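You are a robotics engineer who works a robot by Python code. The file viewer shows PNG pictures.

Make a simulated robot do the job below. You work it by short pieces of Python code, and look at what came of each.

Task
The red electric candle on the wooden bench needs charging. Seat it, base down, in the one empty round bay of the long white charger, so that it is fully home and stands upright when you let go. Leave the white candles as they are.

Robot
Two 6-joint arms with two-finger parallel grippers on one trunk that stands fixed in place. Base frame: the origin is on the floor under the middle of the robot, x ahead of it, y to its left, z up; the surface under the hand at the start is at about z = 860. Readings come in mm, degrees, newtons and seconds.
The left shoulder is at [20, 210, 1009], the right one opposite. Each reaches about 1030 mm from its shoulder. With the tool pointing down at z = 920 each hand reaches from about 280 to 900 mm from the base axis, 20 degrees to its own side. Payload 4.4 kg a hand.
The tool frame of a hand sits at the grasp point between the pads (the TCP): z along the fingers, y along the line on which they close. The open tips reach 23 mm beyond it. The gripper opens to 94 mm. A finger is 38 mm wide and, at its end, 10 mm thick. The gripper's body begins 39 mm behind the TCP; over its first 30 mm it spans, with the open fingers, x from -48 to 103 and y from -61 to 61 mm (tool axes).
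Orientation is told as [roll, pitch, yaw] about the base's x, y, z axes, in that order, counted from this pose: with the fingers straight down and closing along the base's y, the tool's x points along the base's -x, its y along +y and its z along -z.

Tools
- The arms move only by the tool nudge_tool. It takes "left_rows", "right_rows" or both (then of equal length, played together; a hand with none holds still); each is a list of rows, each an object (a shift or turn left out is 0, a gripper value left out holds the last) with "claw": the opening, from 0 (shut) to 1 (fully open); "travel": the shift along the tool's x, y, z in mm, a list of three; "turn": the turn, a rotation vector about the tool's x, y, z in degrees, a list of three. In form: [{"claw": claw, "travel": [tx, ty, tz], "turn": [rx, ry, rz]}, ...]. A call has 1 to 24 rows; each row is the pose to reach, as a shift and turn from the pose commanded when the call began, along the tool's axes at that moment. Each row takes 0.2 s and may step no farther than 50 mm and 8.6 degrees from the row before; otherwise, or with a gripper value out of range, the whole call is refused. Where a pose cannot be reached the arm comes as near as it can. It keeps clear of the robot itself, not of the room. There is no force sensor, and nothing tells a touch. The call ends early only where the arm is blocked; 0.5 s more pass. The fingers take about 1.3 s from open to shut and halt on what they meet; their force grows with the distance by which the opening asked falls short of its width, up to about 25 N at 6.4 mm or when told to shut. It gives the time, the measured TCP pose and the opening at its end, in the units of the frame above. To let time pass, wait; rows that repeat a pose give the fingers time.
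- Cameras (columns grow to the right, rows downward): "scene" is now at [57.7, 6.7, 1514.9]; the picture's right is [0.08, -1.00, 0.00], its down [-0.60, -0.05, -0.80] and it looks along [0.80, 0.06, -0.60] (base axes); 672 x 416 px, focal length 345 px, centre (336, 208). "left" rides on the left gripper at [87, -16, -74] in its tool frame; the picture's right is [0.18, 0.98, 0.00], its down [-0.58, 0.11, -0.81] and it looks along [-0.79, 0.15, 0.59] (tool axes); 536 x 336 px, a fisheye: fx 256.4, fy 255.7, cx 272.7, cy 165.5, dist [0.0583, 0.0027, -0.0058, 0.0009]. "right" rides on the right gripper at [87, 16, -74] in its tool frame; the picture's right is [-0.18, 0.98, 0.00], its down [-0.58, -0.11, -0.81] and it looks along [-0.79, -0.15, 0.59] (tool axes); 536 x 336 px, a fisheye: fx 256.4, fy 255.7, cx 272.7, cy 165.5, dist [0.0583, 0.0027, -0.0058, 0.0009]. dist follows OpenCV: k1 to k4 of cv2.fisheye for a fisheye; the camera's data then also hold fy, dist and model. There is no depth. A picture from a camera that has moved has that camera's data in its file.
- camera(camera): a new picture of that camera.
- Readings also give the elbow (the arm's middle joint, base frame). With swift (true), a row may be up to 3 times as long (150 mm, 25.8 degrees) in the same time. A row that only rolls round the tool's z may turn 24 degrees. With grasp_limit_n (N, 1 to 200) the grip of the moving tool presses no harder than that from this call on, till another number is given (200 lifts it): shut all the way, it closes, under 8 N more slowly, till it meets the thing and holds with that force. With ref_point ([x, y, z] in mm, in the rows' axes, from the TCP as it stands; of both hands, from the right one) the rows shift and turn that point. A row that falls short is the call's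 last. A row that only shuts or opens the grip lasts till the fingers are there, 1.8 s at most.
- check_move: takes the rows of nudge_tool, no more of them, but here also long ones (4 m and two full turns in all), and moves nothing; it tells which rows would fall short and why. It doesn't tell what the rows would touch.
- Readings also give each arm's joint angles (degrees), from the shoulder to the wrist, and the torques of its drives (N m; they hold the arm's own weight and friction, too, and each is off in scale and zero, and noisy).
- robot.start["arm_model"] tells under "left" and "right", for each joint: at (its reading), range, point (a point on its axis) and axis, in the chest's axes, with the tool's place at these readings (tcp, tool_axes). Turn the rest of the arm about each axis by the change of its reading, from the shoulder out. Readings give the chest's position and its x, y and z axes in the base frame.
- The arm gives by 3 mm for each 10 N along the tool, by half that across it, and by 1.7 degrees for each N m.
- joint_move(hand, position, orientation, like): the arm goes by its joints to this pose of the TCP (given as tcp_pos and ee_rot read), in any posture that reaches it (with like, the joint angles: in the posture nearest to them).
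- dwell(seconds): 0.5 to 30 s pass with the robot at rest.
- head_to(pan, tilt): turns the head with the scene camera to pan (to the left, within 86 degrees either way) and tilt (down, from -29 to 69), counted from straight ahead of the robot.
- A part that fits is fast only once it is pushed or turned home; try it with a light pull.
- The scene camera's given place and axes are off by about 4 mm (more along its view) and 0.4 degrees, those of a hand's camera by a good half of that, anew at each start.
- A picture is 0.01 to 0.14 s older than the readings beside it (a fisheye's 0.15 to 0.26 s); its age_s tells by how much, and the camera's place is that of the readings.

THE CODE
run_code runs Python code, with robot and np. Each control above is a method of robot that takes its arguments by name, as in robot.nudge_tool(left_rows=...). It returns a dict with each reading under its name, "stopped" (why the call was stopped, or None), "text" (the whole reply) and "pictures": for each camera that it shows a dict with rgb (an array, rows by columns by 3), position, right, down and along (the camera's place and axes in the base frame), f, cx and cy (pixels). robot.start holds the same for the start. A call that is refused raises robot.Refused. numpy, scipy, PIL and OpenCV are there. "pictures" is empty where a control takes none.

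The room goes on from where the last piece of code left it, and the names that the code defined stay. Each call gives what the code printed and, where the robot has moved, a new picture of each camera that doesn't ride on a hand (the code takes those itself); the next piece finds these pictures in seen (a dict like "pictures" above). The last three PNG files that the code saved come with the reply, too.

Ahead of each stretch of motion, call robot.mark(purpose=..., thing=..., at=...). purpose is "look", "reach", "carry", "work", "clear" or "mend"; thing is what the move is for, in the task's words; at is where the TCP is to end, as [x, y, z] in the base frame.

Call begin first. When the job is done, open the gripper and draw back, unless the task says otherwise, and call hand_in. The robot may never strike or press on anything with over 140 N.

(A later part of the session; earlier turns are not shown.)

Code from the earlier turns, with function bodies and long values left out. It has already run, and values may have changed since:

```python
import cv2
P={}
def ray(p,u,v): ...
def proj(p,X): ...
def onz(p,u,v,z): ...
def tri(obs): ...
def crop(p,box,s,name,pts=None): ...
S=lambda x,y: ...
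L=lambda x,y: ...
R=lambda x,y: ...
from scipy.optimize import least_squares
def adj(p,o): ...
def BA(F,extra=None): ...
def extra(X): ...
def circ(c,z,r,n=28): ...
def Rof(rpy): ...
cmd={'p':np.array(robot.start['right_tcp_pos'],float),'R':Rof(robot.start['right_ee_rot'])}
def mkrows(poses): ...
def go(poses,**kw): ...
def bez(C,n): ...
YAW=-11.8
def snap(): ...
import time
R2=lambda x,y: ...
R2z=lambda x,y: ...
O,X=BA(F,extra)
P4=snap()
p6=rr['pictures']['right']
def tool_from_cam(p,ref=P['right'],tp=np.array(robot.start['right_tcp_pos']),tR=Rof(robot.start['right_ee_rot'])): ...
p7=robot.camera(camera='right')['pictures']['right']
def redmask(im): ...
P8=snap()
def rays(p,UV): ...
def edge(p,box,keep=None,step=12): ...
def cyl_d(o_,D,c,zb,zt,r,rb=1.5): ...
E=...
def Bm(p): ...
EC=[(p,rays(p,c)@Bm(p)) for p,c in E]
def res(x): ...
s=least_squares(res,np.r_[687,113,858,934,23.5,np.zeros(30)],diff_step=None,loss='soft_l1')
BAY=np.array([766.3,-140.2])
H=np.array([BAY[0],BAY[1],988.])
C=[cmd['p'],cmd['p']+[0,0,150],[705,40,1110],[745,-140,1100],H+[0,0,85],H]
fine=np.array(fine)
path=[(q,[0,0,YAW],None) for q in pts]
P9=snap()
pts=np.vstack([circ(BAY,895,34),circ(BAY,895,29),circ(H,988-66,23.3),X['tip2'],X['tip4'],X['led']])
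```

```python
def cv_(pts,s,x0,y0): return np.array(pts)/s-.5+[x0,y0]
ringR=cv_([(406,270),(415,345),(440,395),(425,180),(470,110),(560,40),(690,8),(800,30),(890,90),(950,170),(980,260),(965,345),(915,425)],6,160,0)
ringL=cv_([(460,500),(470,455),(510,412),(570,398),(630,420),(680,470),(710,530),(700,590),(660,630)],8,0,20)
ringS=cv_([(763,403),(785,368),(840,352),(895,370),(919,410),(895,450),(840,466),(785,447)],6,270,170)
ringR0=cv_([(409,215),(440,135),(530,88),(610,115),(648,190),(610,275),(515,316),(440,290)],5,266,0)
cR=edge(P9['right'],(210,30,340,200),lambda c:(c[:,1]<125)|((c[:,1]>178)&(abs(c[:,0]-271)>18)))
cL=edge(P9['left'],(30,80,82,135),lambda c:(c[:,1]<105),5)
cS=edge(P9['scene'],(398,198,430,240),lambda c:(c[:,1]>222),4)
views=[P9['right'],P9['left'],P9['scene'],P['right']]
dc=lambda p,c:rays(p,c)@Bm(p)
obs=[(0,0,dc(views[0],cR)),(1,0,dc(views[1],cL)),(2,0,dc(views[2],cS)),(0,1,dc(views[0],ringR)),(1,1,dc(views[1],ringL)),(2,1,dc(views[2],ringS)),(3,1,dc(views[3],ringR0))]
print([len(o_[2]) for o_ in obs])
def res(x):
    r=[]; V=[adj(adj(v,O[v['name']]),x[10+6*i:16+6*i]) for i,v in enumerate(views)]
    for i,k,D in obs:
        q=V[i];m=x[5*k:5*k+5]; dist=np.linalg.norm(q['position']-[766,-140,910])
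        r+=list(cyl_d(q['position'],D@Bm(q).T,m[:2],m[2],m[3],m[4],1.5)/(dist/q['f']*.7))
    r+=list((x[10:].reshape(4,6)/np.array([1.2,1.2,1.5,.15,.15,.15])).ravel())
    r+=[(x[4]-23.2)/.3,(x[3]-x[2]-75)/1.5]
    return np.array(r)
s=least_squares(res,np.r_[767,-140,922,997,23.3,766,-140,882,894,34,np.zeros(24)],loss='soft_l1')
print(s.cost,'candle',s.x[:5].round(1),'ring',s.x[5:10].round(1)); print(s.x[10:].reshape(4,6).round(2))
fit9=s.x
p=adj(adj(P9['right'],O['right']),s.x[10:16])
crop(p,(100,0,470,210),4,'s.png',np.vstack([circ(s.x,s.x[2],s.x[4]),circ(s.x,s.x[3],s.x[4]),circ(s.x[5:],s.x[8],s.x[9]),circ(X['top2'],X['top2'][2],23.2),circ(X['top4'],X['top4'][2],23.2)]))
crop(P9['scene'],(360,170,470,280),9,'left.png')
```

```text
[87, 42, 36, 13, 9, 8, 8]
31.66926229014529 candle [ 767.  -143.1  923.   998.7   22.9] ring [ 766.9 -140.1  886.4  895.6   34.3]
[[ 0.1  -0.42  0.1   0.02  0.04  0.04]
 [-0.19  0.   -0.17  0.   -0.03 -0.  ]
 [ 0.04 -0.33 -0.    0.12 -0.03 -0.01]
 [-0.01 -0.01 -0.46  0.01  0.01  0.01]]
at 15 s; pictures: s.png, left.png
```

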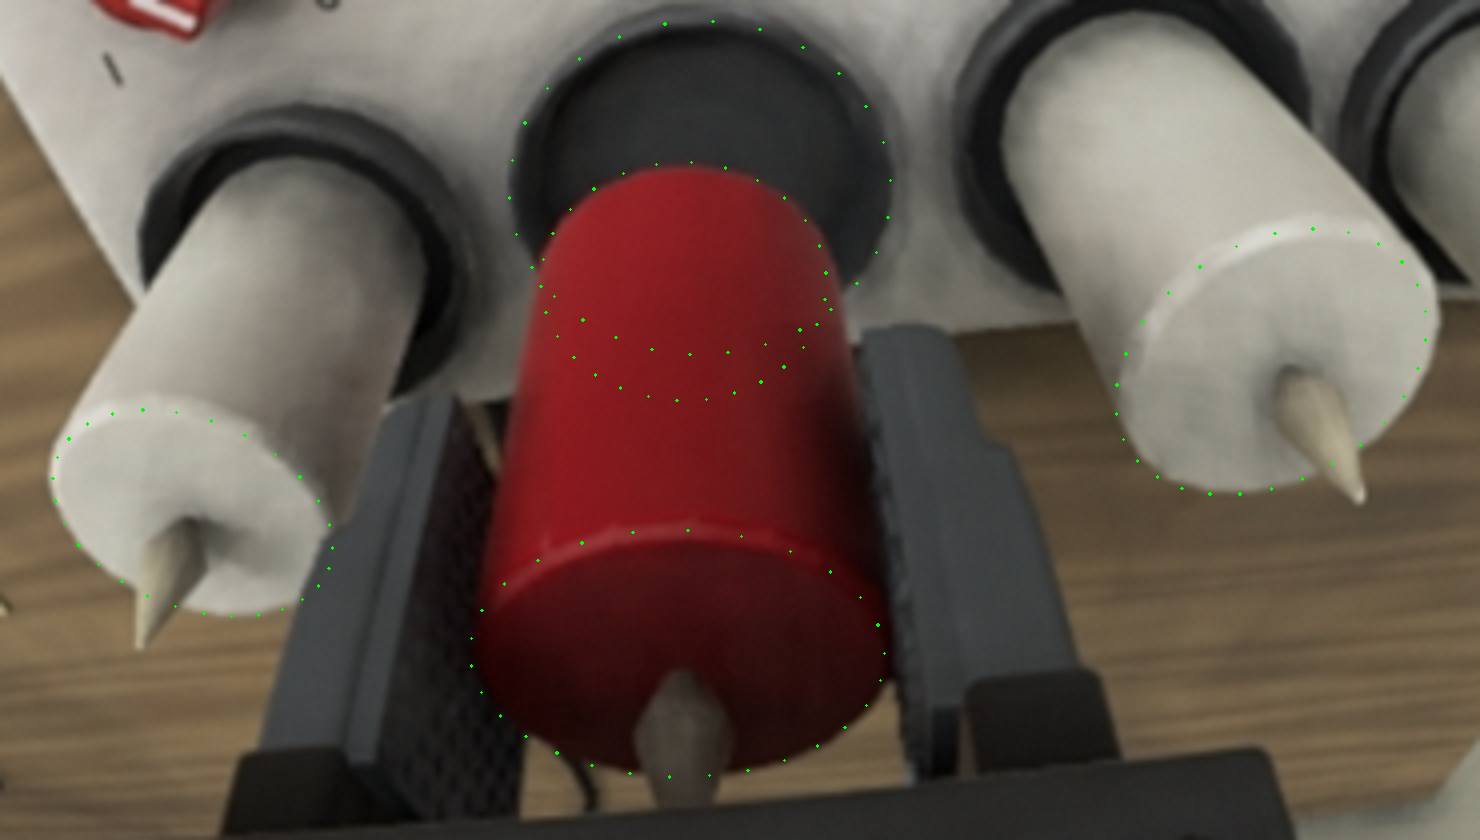

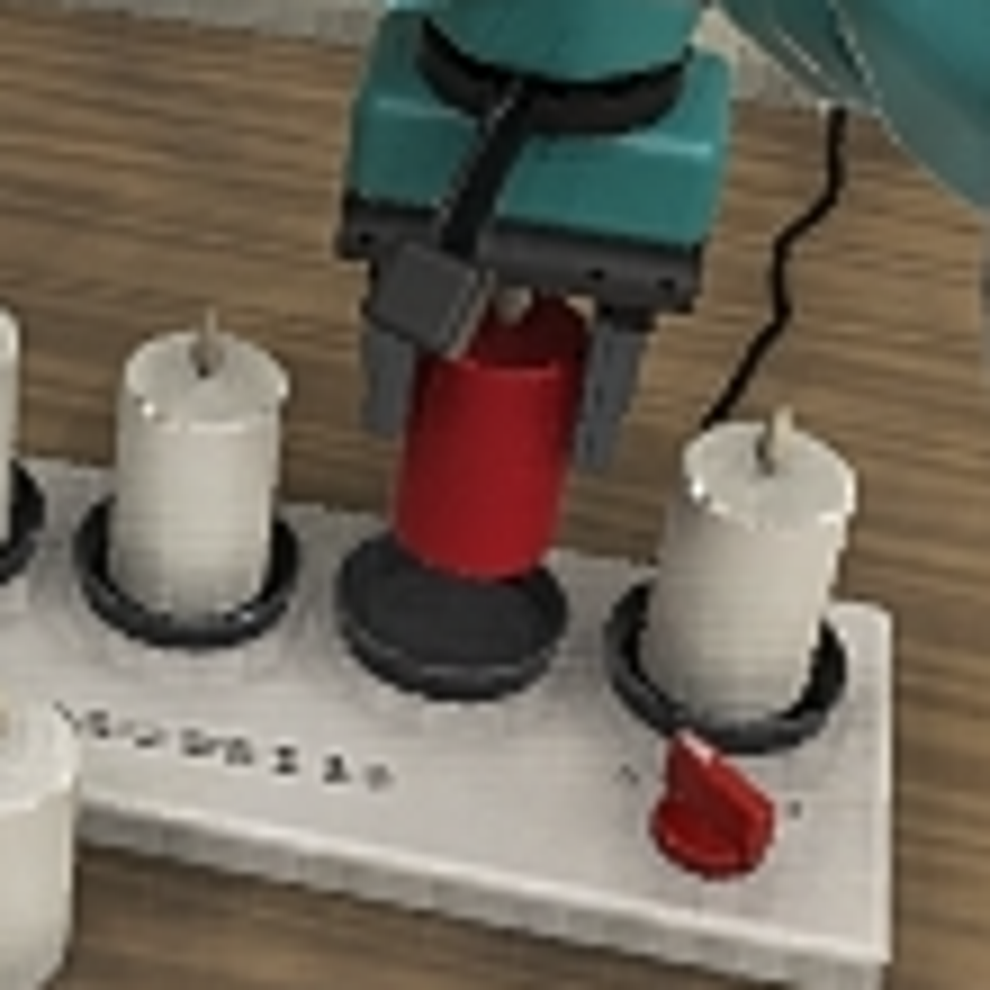

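```python
T=np.array([766.3,-137.5,947.5]); o=[0,0,YAW]
robot.mark(purpose='carry',thing='red electric candle',at=[float(a) for a in T])
rows=[([766.3,-139,984],o,None),([766.3,-137.8,976],o,None)]+[([T[0],T[1],z],o,None) for z in [967,960,955,951.5,949,947.5]]
r=go(rows); time.sleep(.3)
P10=snap()
print(tool_from_cam(P9['right']),tool_from_cam(P10['right']))
crop(P10['right'],(0,0,536,336),2,'right.png')
crop(P10['scene'],(330,180,470,280),9,'s.png')
crop(P10['left'],(0,20,150,150),8,'left.png')
```

```text
{'stopped': None, 't': 16.5, 'right_tcp_pos': [765.7, -138.3, 951.9], 'right_ee_rot': [0.0, 0.1, -11.9], 'right_grip_width': 46.5, 'right_joint torques': [-11.61, -28.69, 1.25, -7.16, -0.58, 0.07, -0.14]}
(array([ 767.03842784, -139.8268516 ,  989.61135498]), array([ -0.22160314,   0.08290102, -11.84872125])) (array([ 766.0740985 , -136.93022934,  953.466865  ]), array([ -0.0636941 ,   0.01252513, -11.83738376]))
at 17 s; pictures: scene, right.png, s.png, left.png
```

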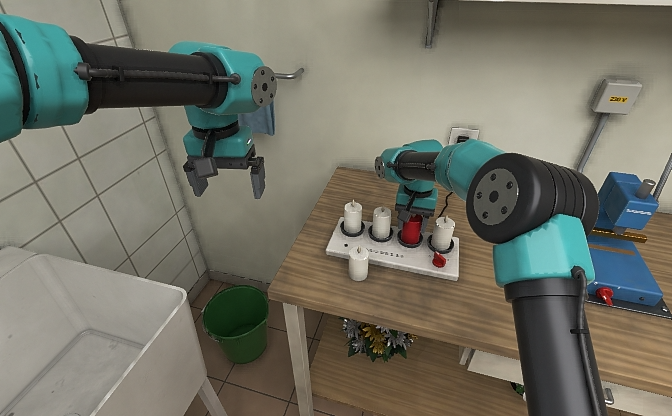

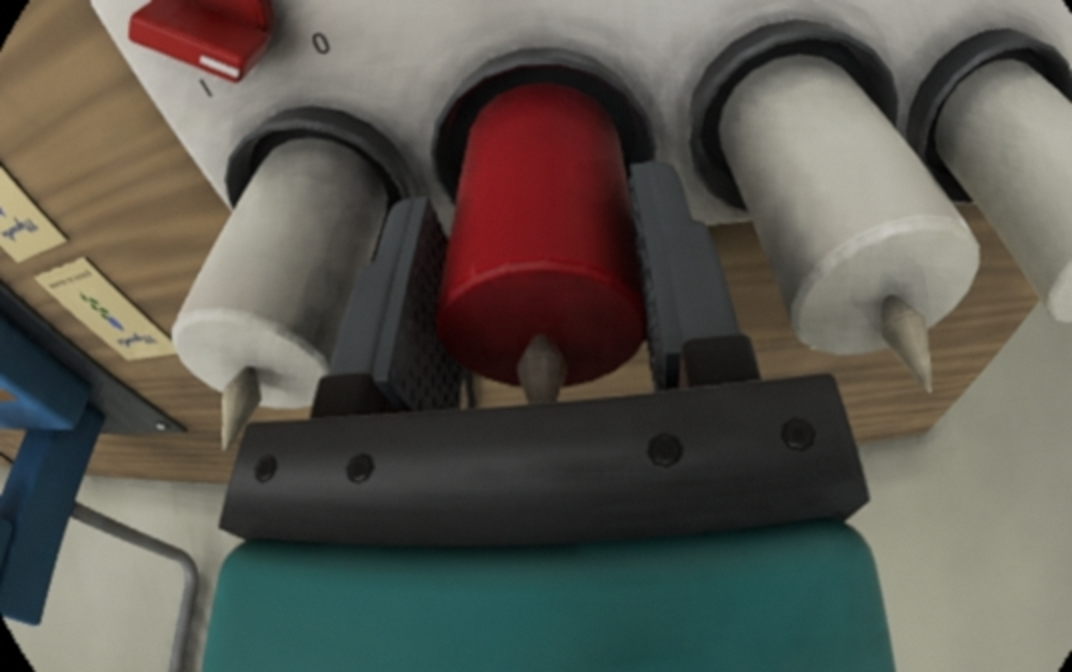

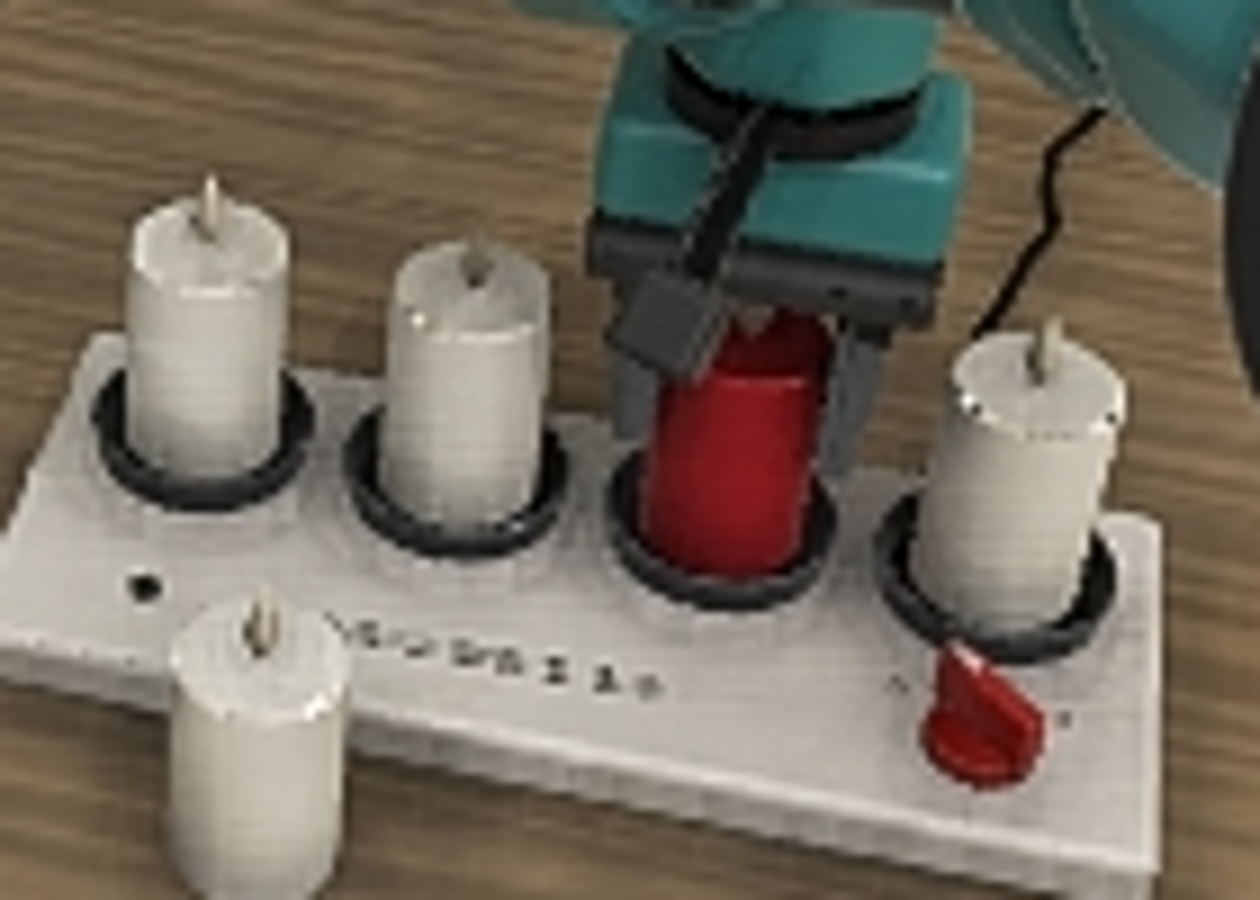

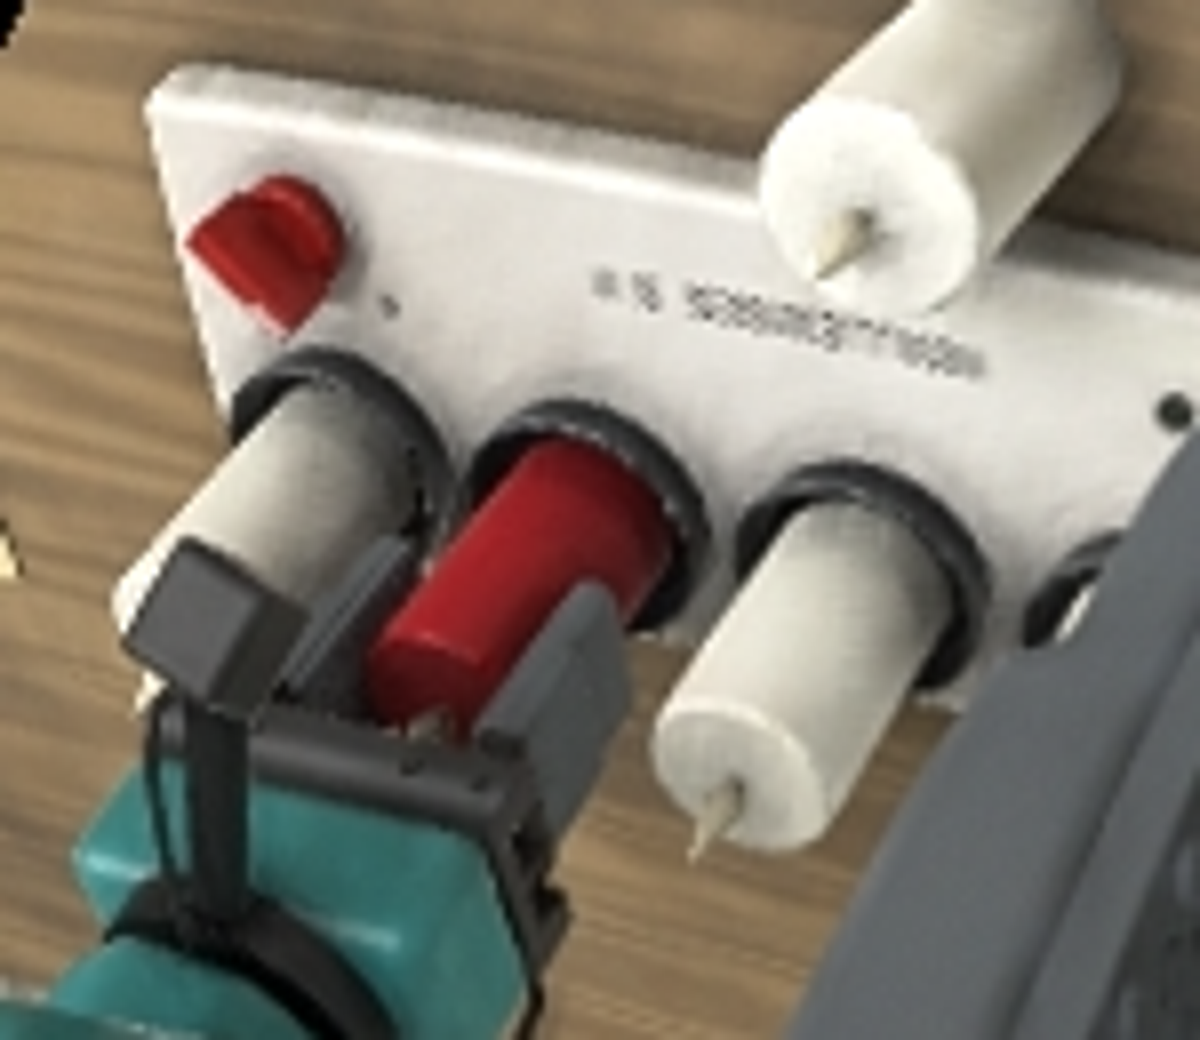

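```python
p=adj(P10['right'],O['right'])
def topfit(p,pts,c0,r=23.0):
    def f(a): return [np.linalg.norm(onz(p,u,v,a[2])[:2]-a[:2])-r for u,v in pts]
    s=least_squares(f,c0); return s.x.round(1),np.std(s.fun).round(2)
print('w2',topfit(p,cv_([(792,305),(805,340),(850,353),(900,344),(950,312),(977,265),(965,228),(925,215),(870,224),(820,256)],2,0,0),[783,-62,960]))
print('w4',topfit(p,cv_([(173,337),(185,315),(225,308),(275,322),(315,352),(300,405),(265,405),(210,386),(183,362)],2,0,0),[751,-219,960]))
print('red',topfit(p,cv_([(438,320),(450,350),(490,378),(580,380),(625,355),(645,315),(625,283),(585,265),(540,260),(490,270),(452,292)],2,0,0),[767,-140,960]))
pts=np.vstack([circ(c,960.5,23) for c in [X['top2'],X['top4'],(X['top2']+X['top4'])/2]])
crop(p,(70,10,510,230),3,'right.png',pts)
crop(adj(P10['left'],O['left']),(0,20,150,150),8,'left.png',pts)
crop(adj(P10['scene'],O['scene']),(330,180,470,280),9,'s.png',pts)
```

```text
w2 (array([776.7, -63.9, 965.9]), np.float64(0.96))
w4 (array([ 746.6, -213.1,  965.1]), np.float64(0.88))
red (array([ 766.4, -139.9,  961.7]), np.float64(0.5))
at 17 s; pictures: right.png, left.png, s.png
```

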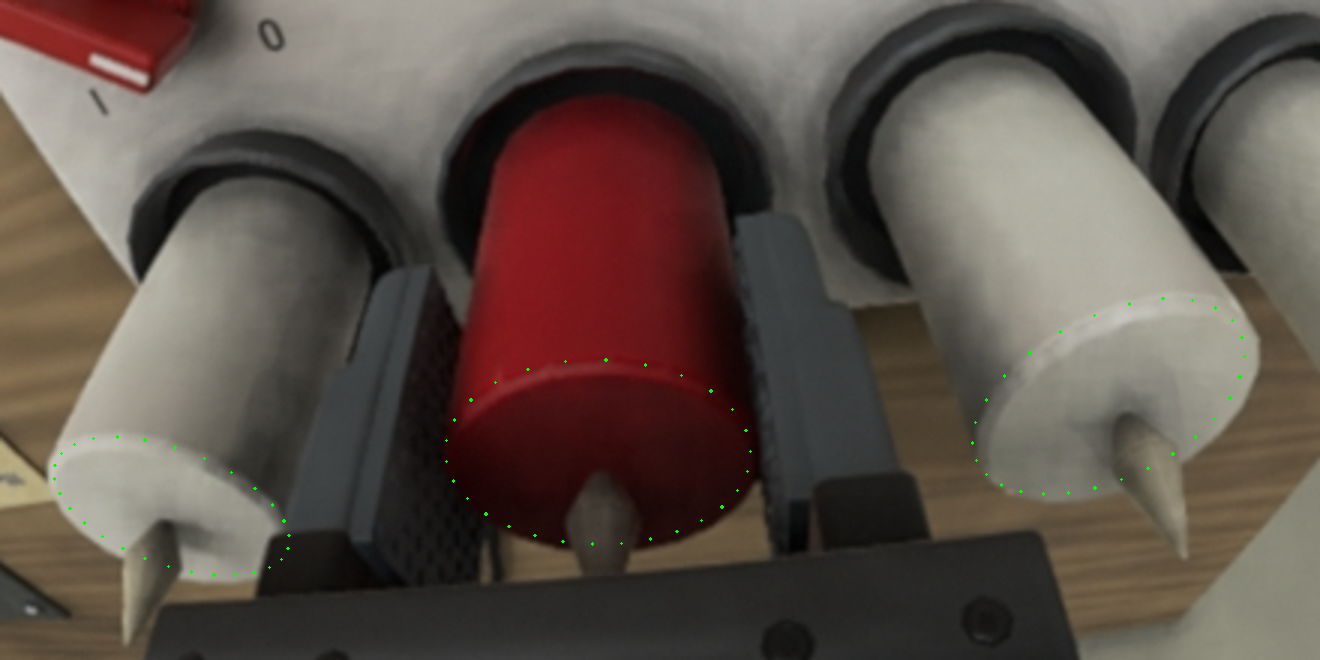

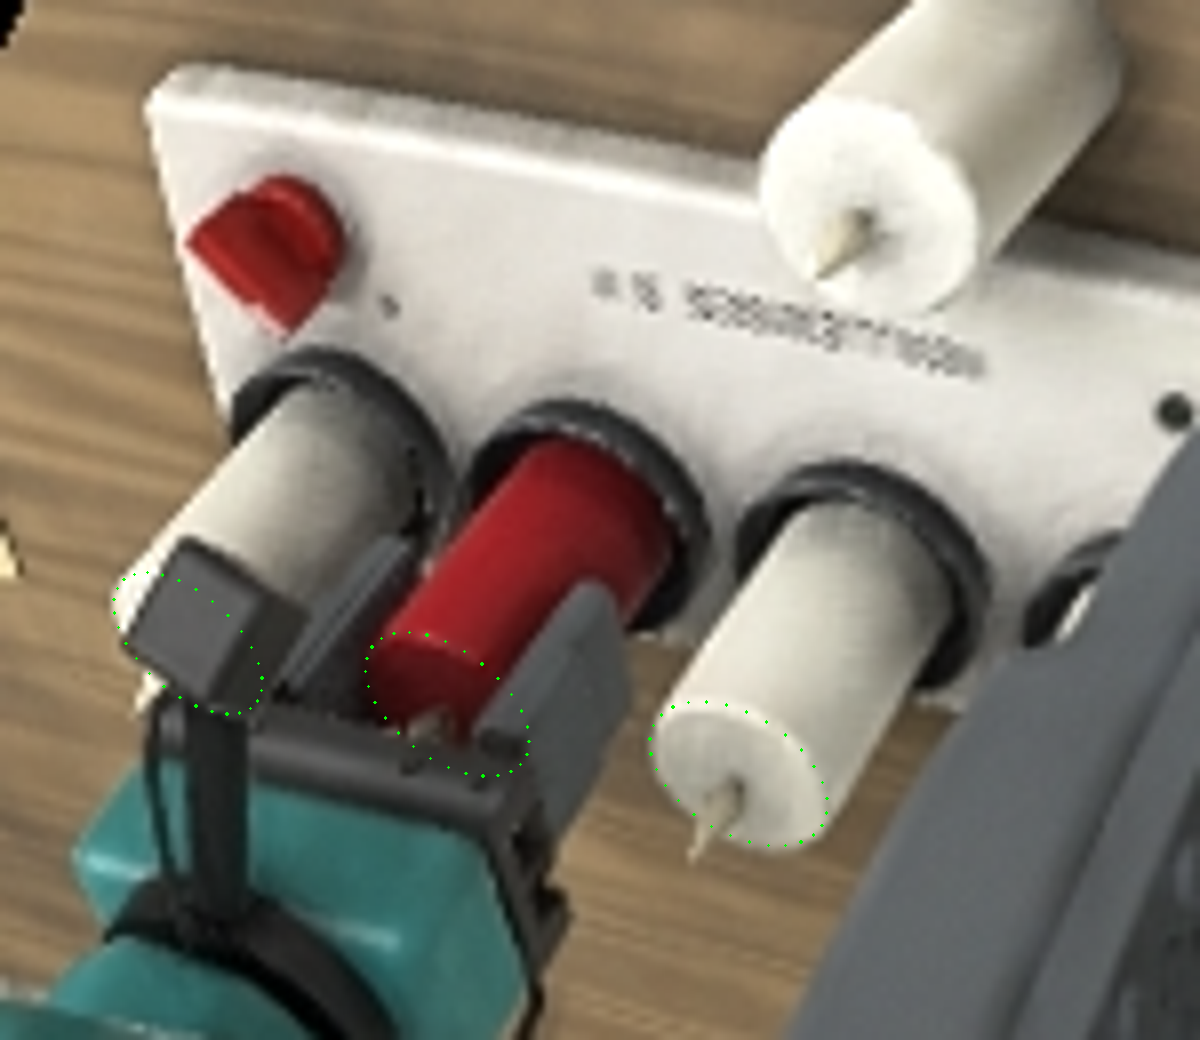

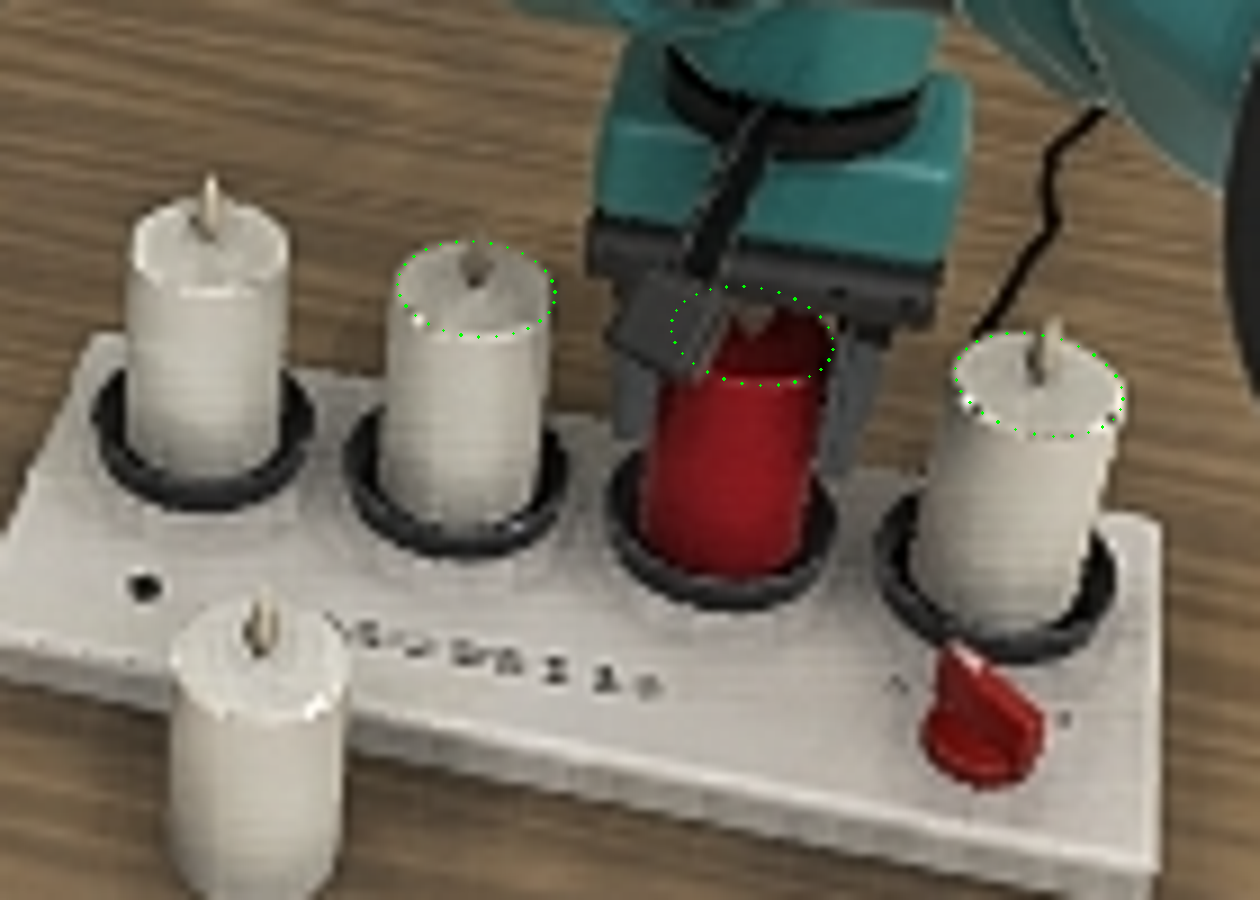

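```python
END=np.array([715,-165,1100.]); o=[0,0,YAW]
robot.mark(purpose='clear',thing='red electric candle',at=[float(a) for a in END])
a=[T[0],T[1],951.5]
rows=[(a,o,None),(a,o,.67)]
pts,e=bez([a,[T[0],T[1],1040],[T[0],T[1],1085],END],9)
rows+=[(q,o,.67 if q[2]<1015 else 1) for q in pts]
print(np.array(pts).round(0))
r=go(rows); time.sleep(.5)
P11=snap()
pts=np.vstack([circ(c,960.5,23) for c in [X['top1'],X['top2'],X['top4'],(X['top2']+X['top4'])/2]]+[circ(X['topfree'],935,23)])
crop(P11['right'],(0,0,536,336),2,'right.png')
crop(adj(P11['left'],O['left']),(0,0,240,140),6,'left.png',pts)
crop(adj(P11['scene'],O['scene']),(300,180,480,300),7,'s.png',pts)
```

```text
[[ 766. -138.  962.]
 [ 766. -138.  980.]
 [ 766. -138. 1001.]
 [ 764. -139. 1026.]
 [ 760. -141. 1051.]
 [ 751. -145. 1074.]
 [ 738. -153. 1089.]
 [ 724. -160. 1097.]
 [ 715. -165. 1100.]]
{'stopped': None, 't': 19.3, 'right_tcp_pos': [715.8, -166.7, 1099.8], 'right_ee_rot': [0.0, 0.0, -11.9], 'right_grip_width': 93.6, 'right_joint torques': [-12.95, -31.09, 1.24, -10.59, -1.07, 0.5, -0.18]}
at 19 s; pictures: scene, right.png, left.png, s.png
```

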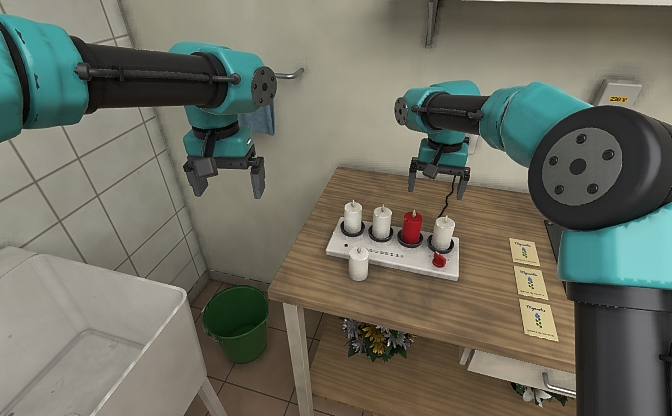

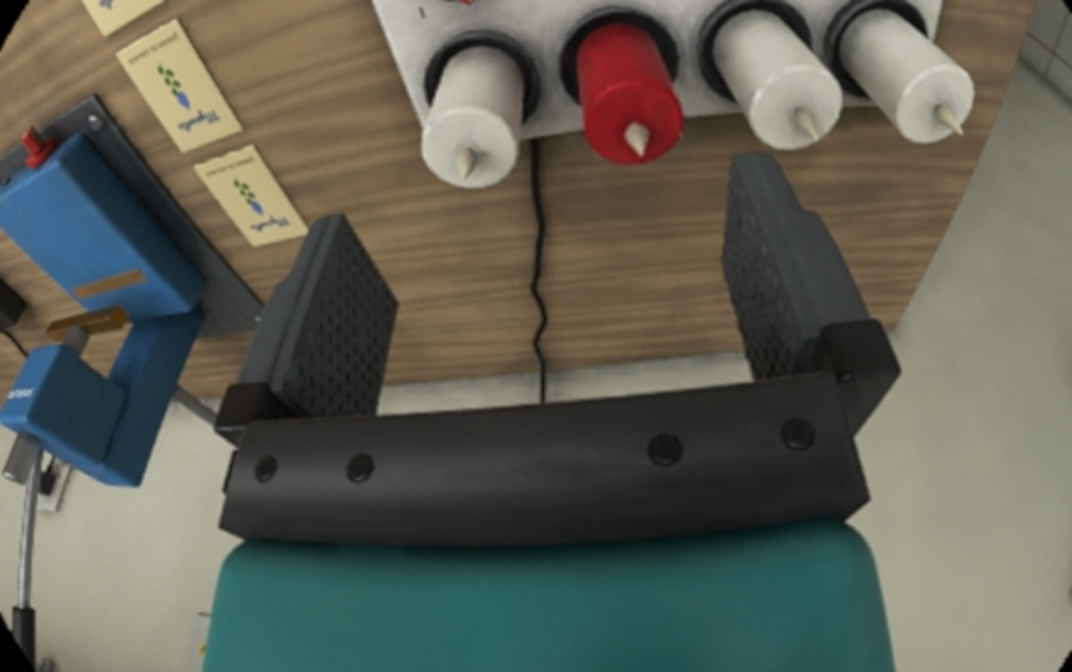

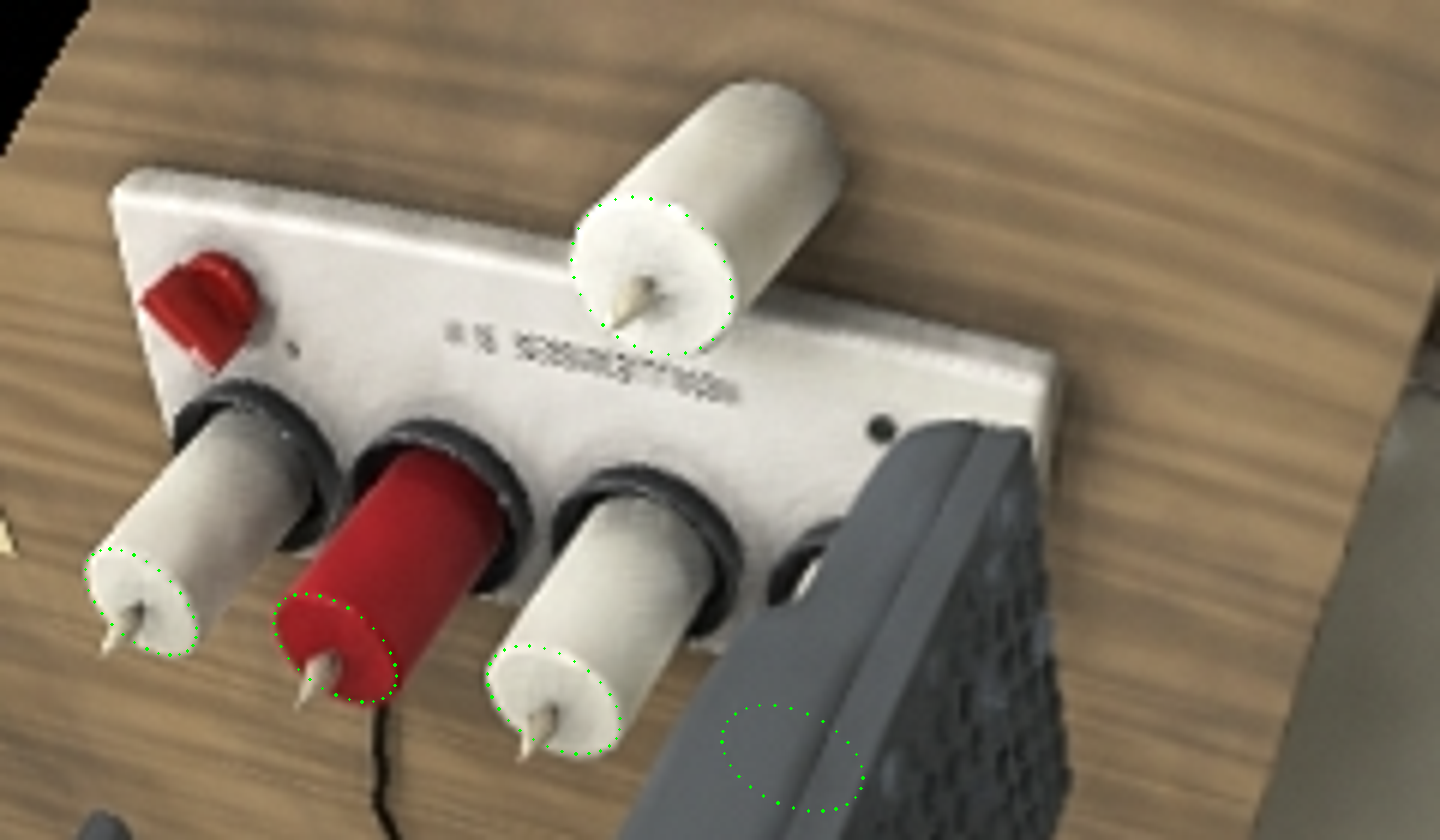

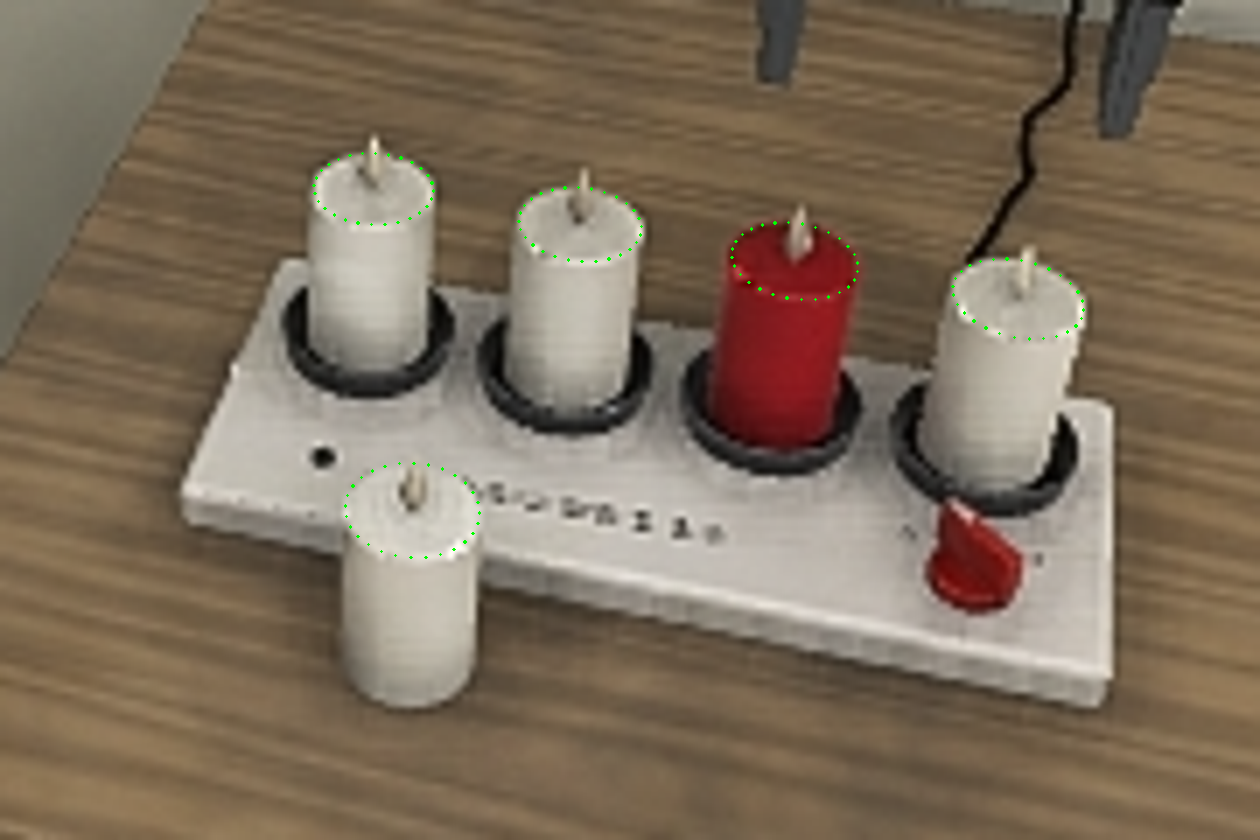

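Request:
hand_in()

```text
Handed in.
```

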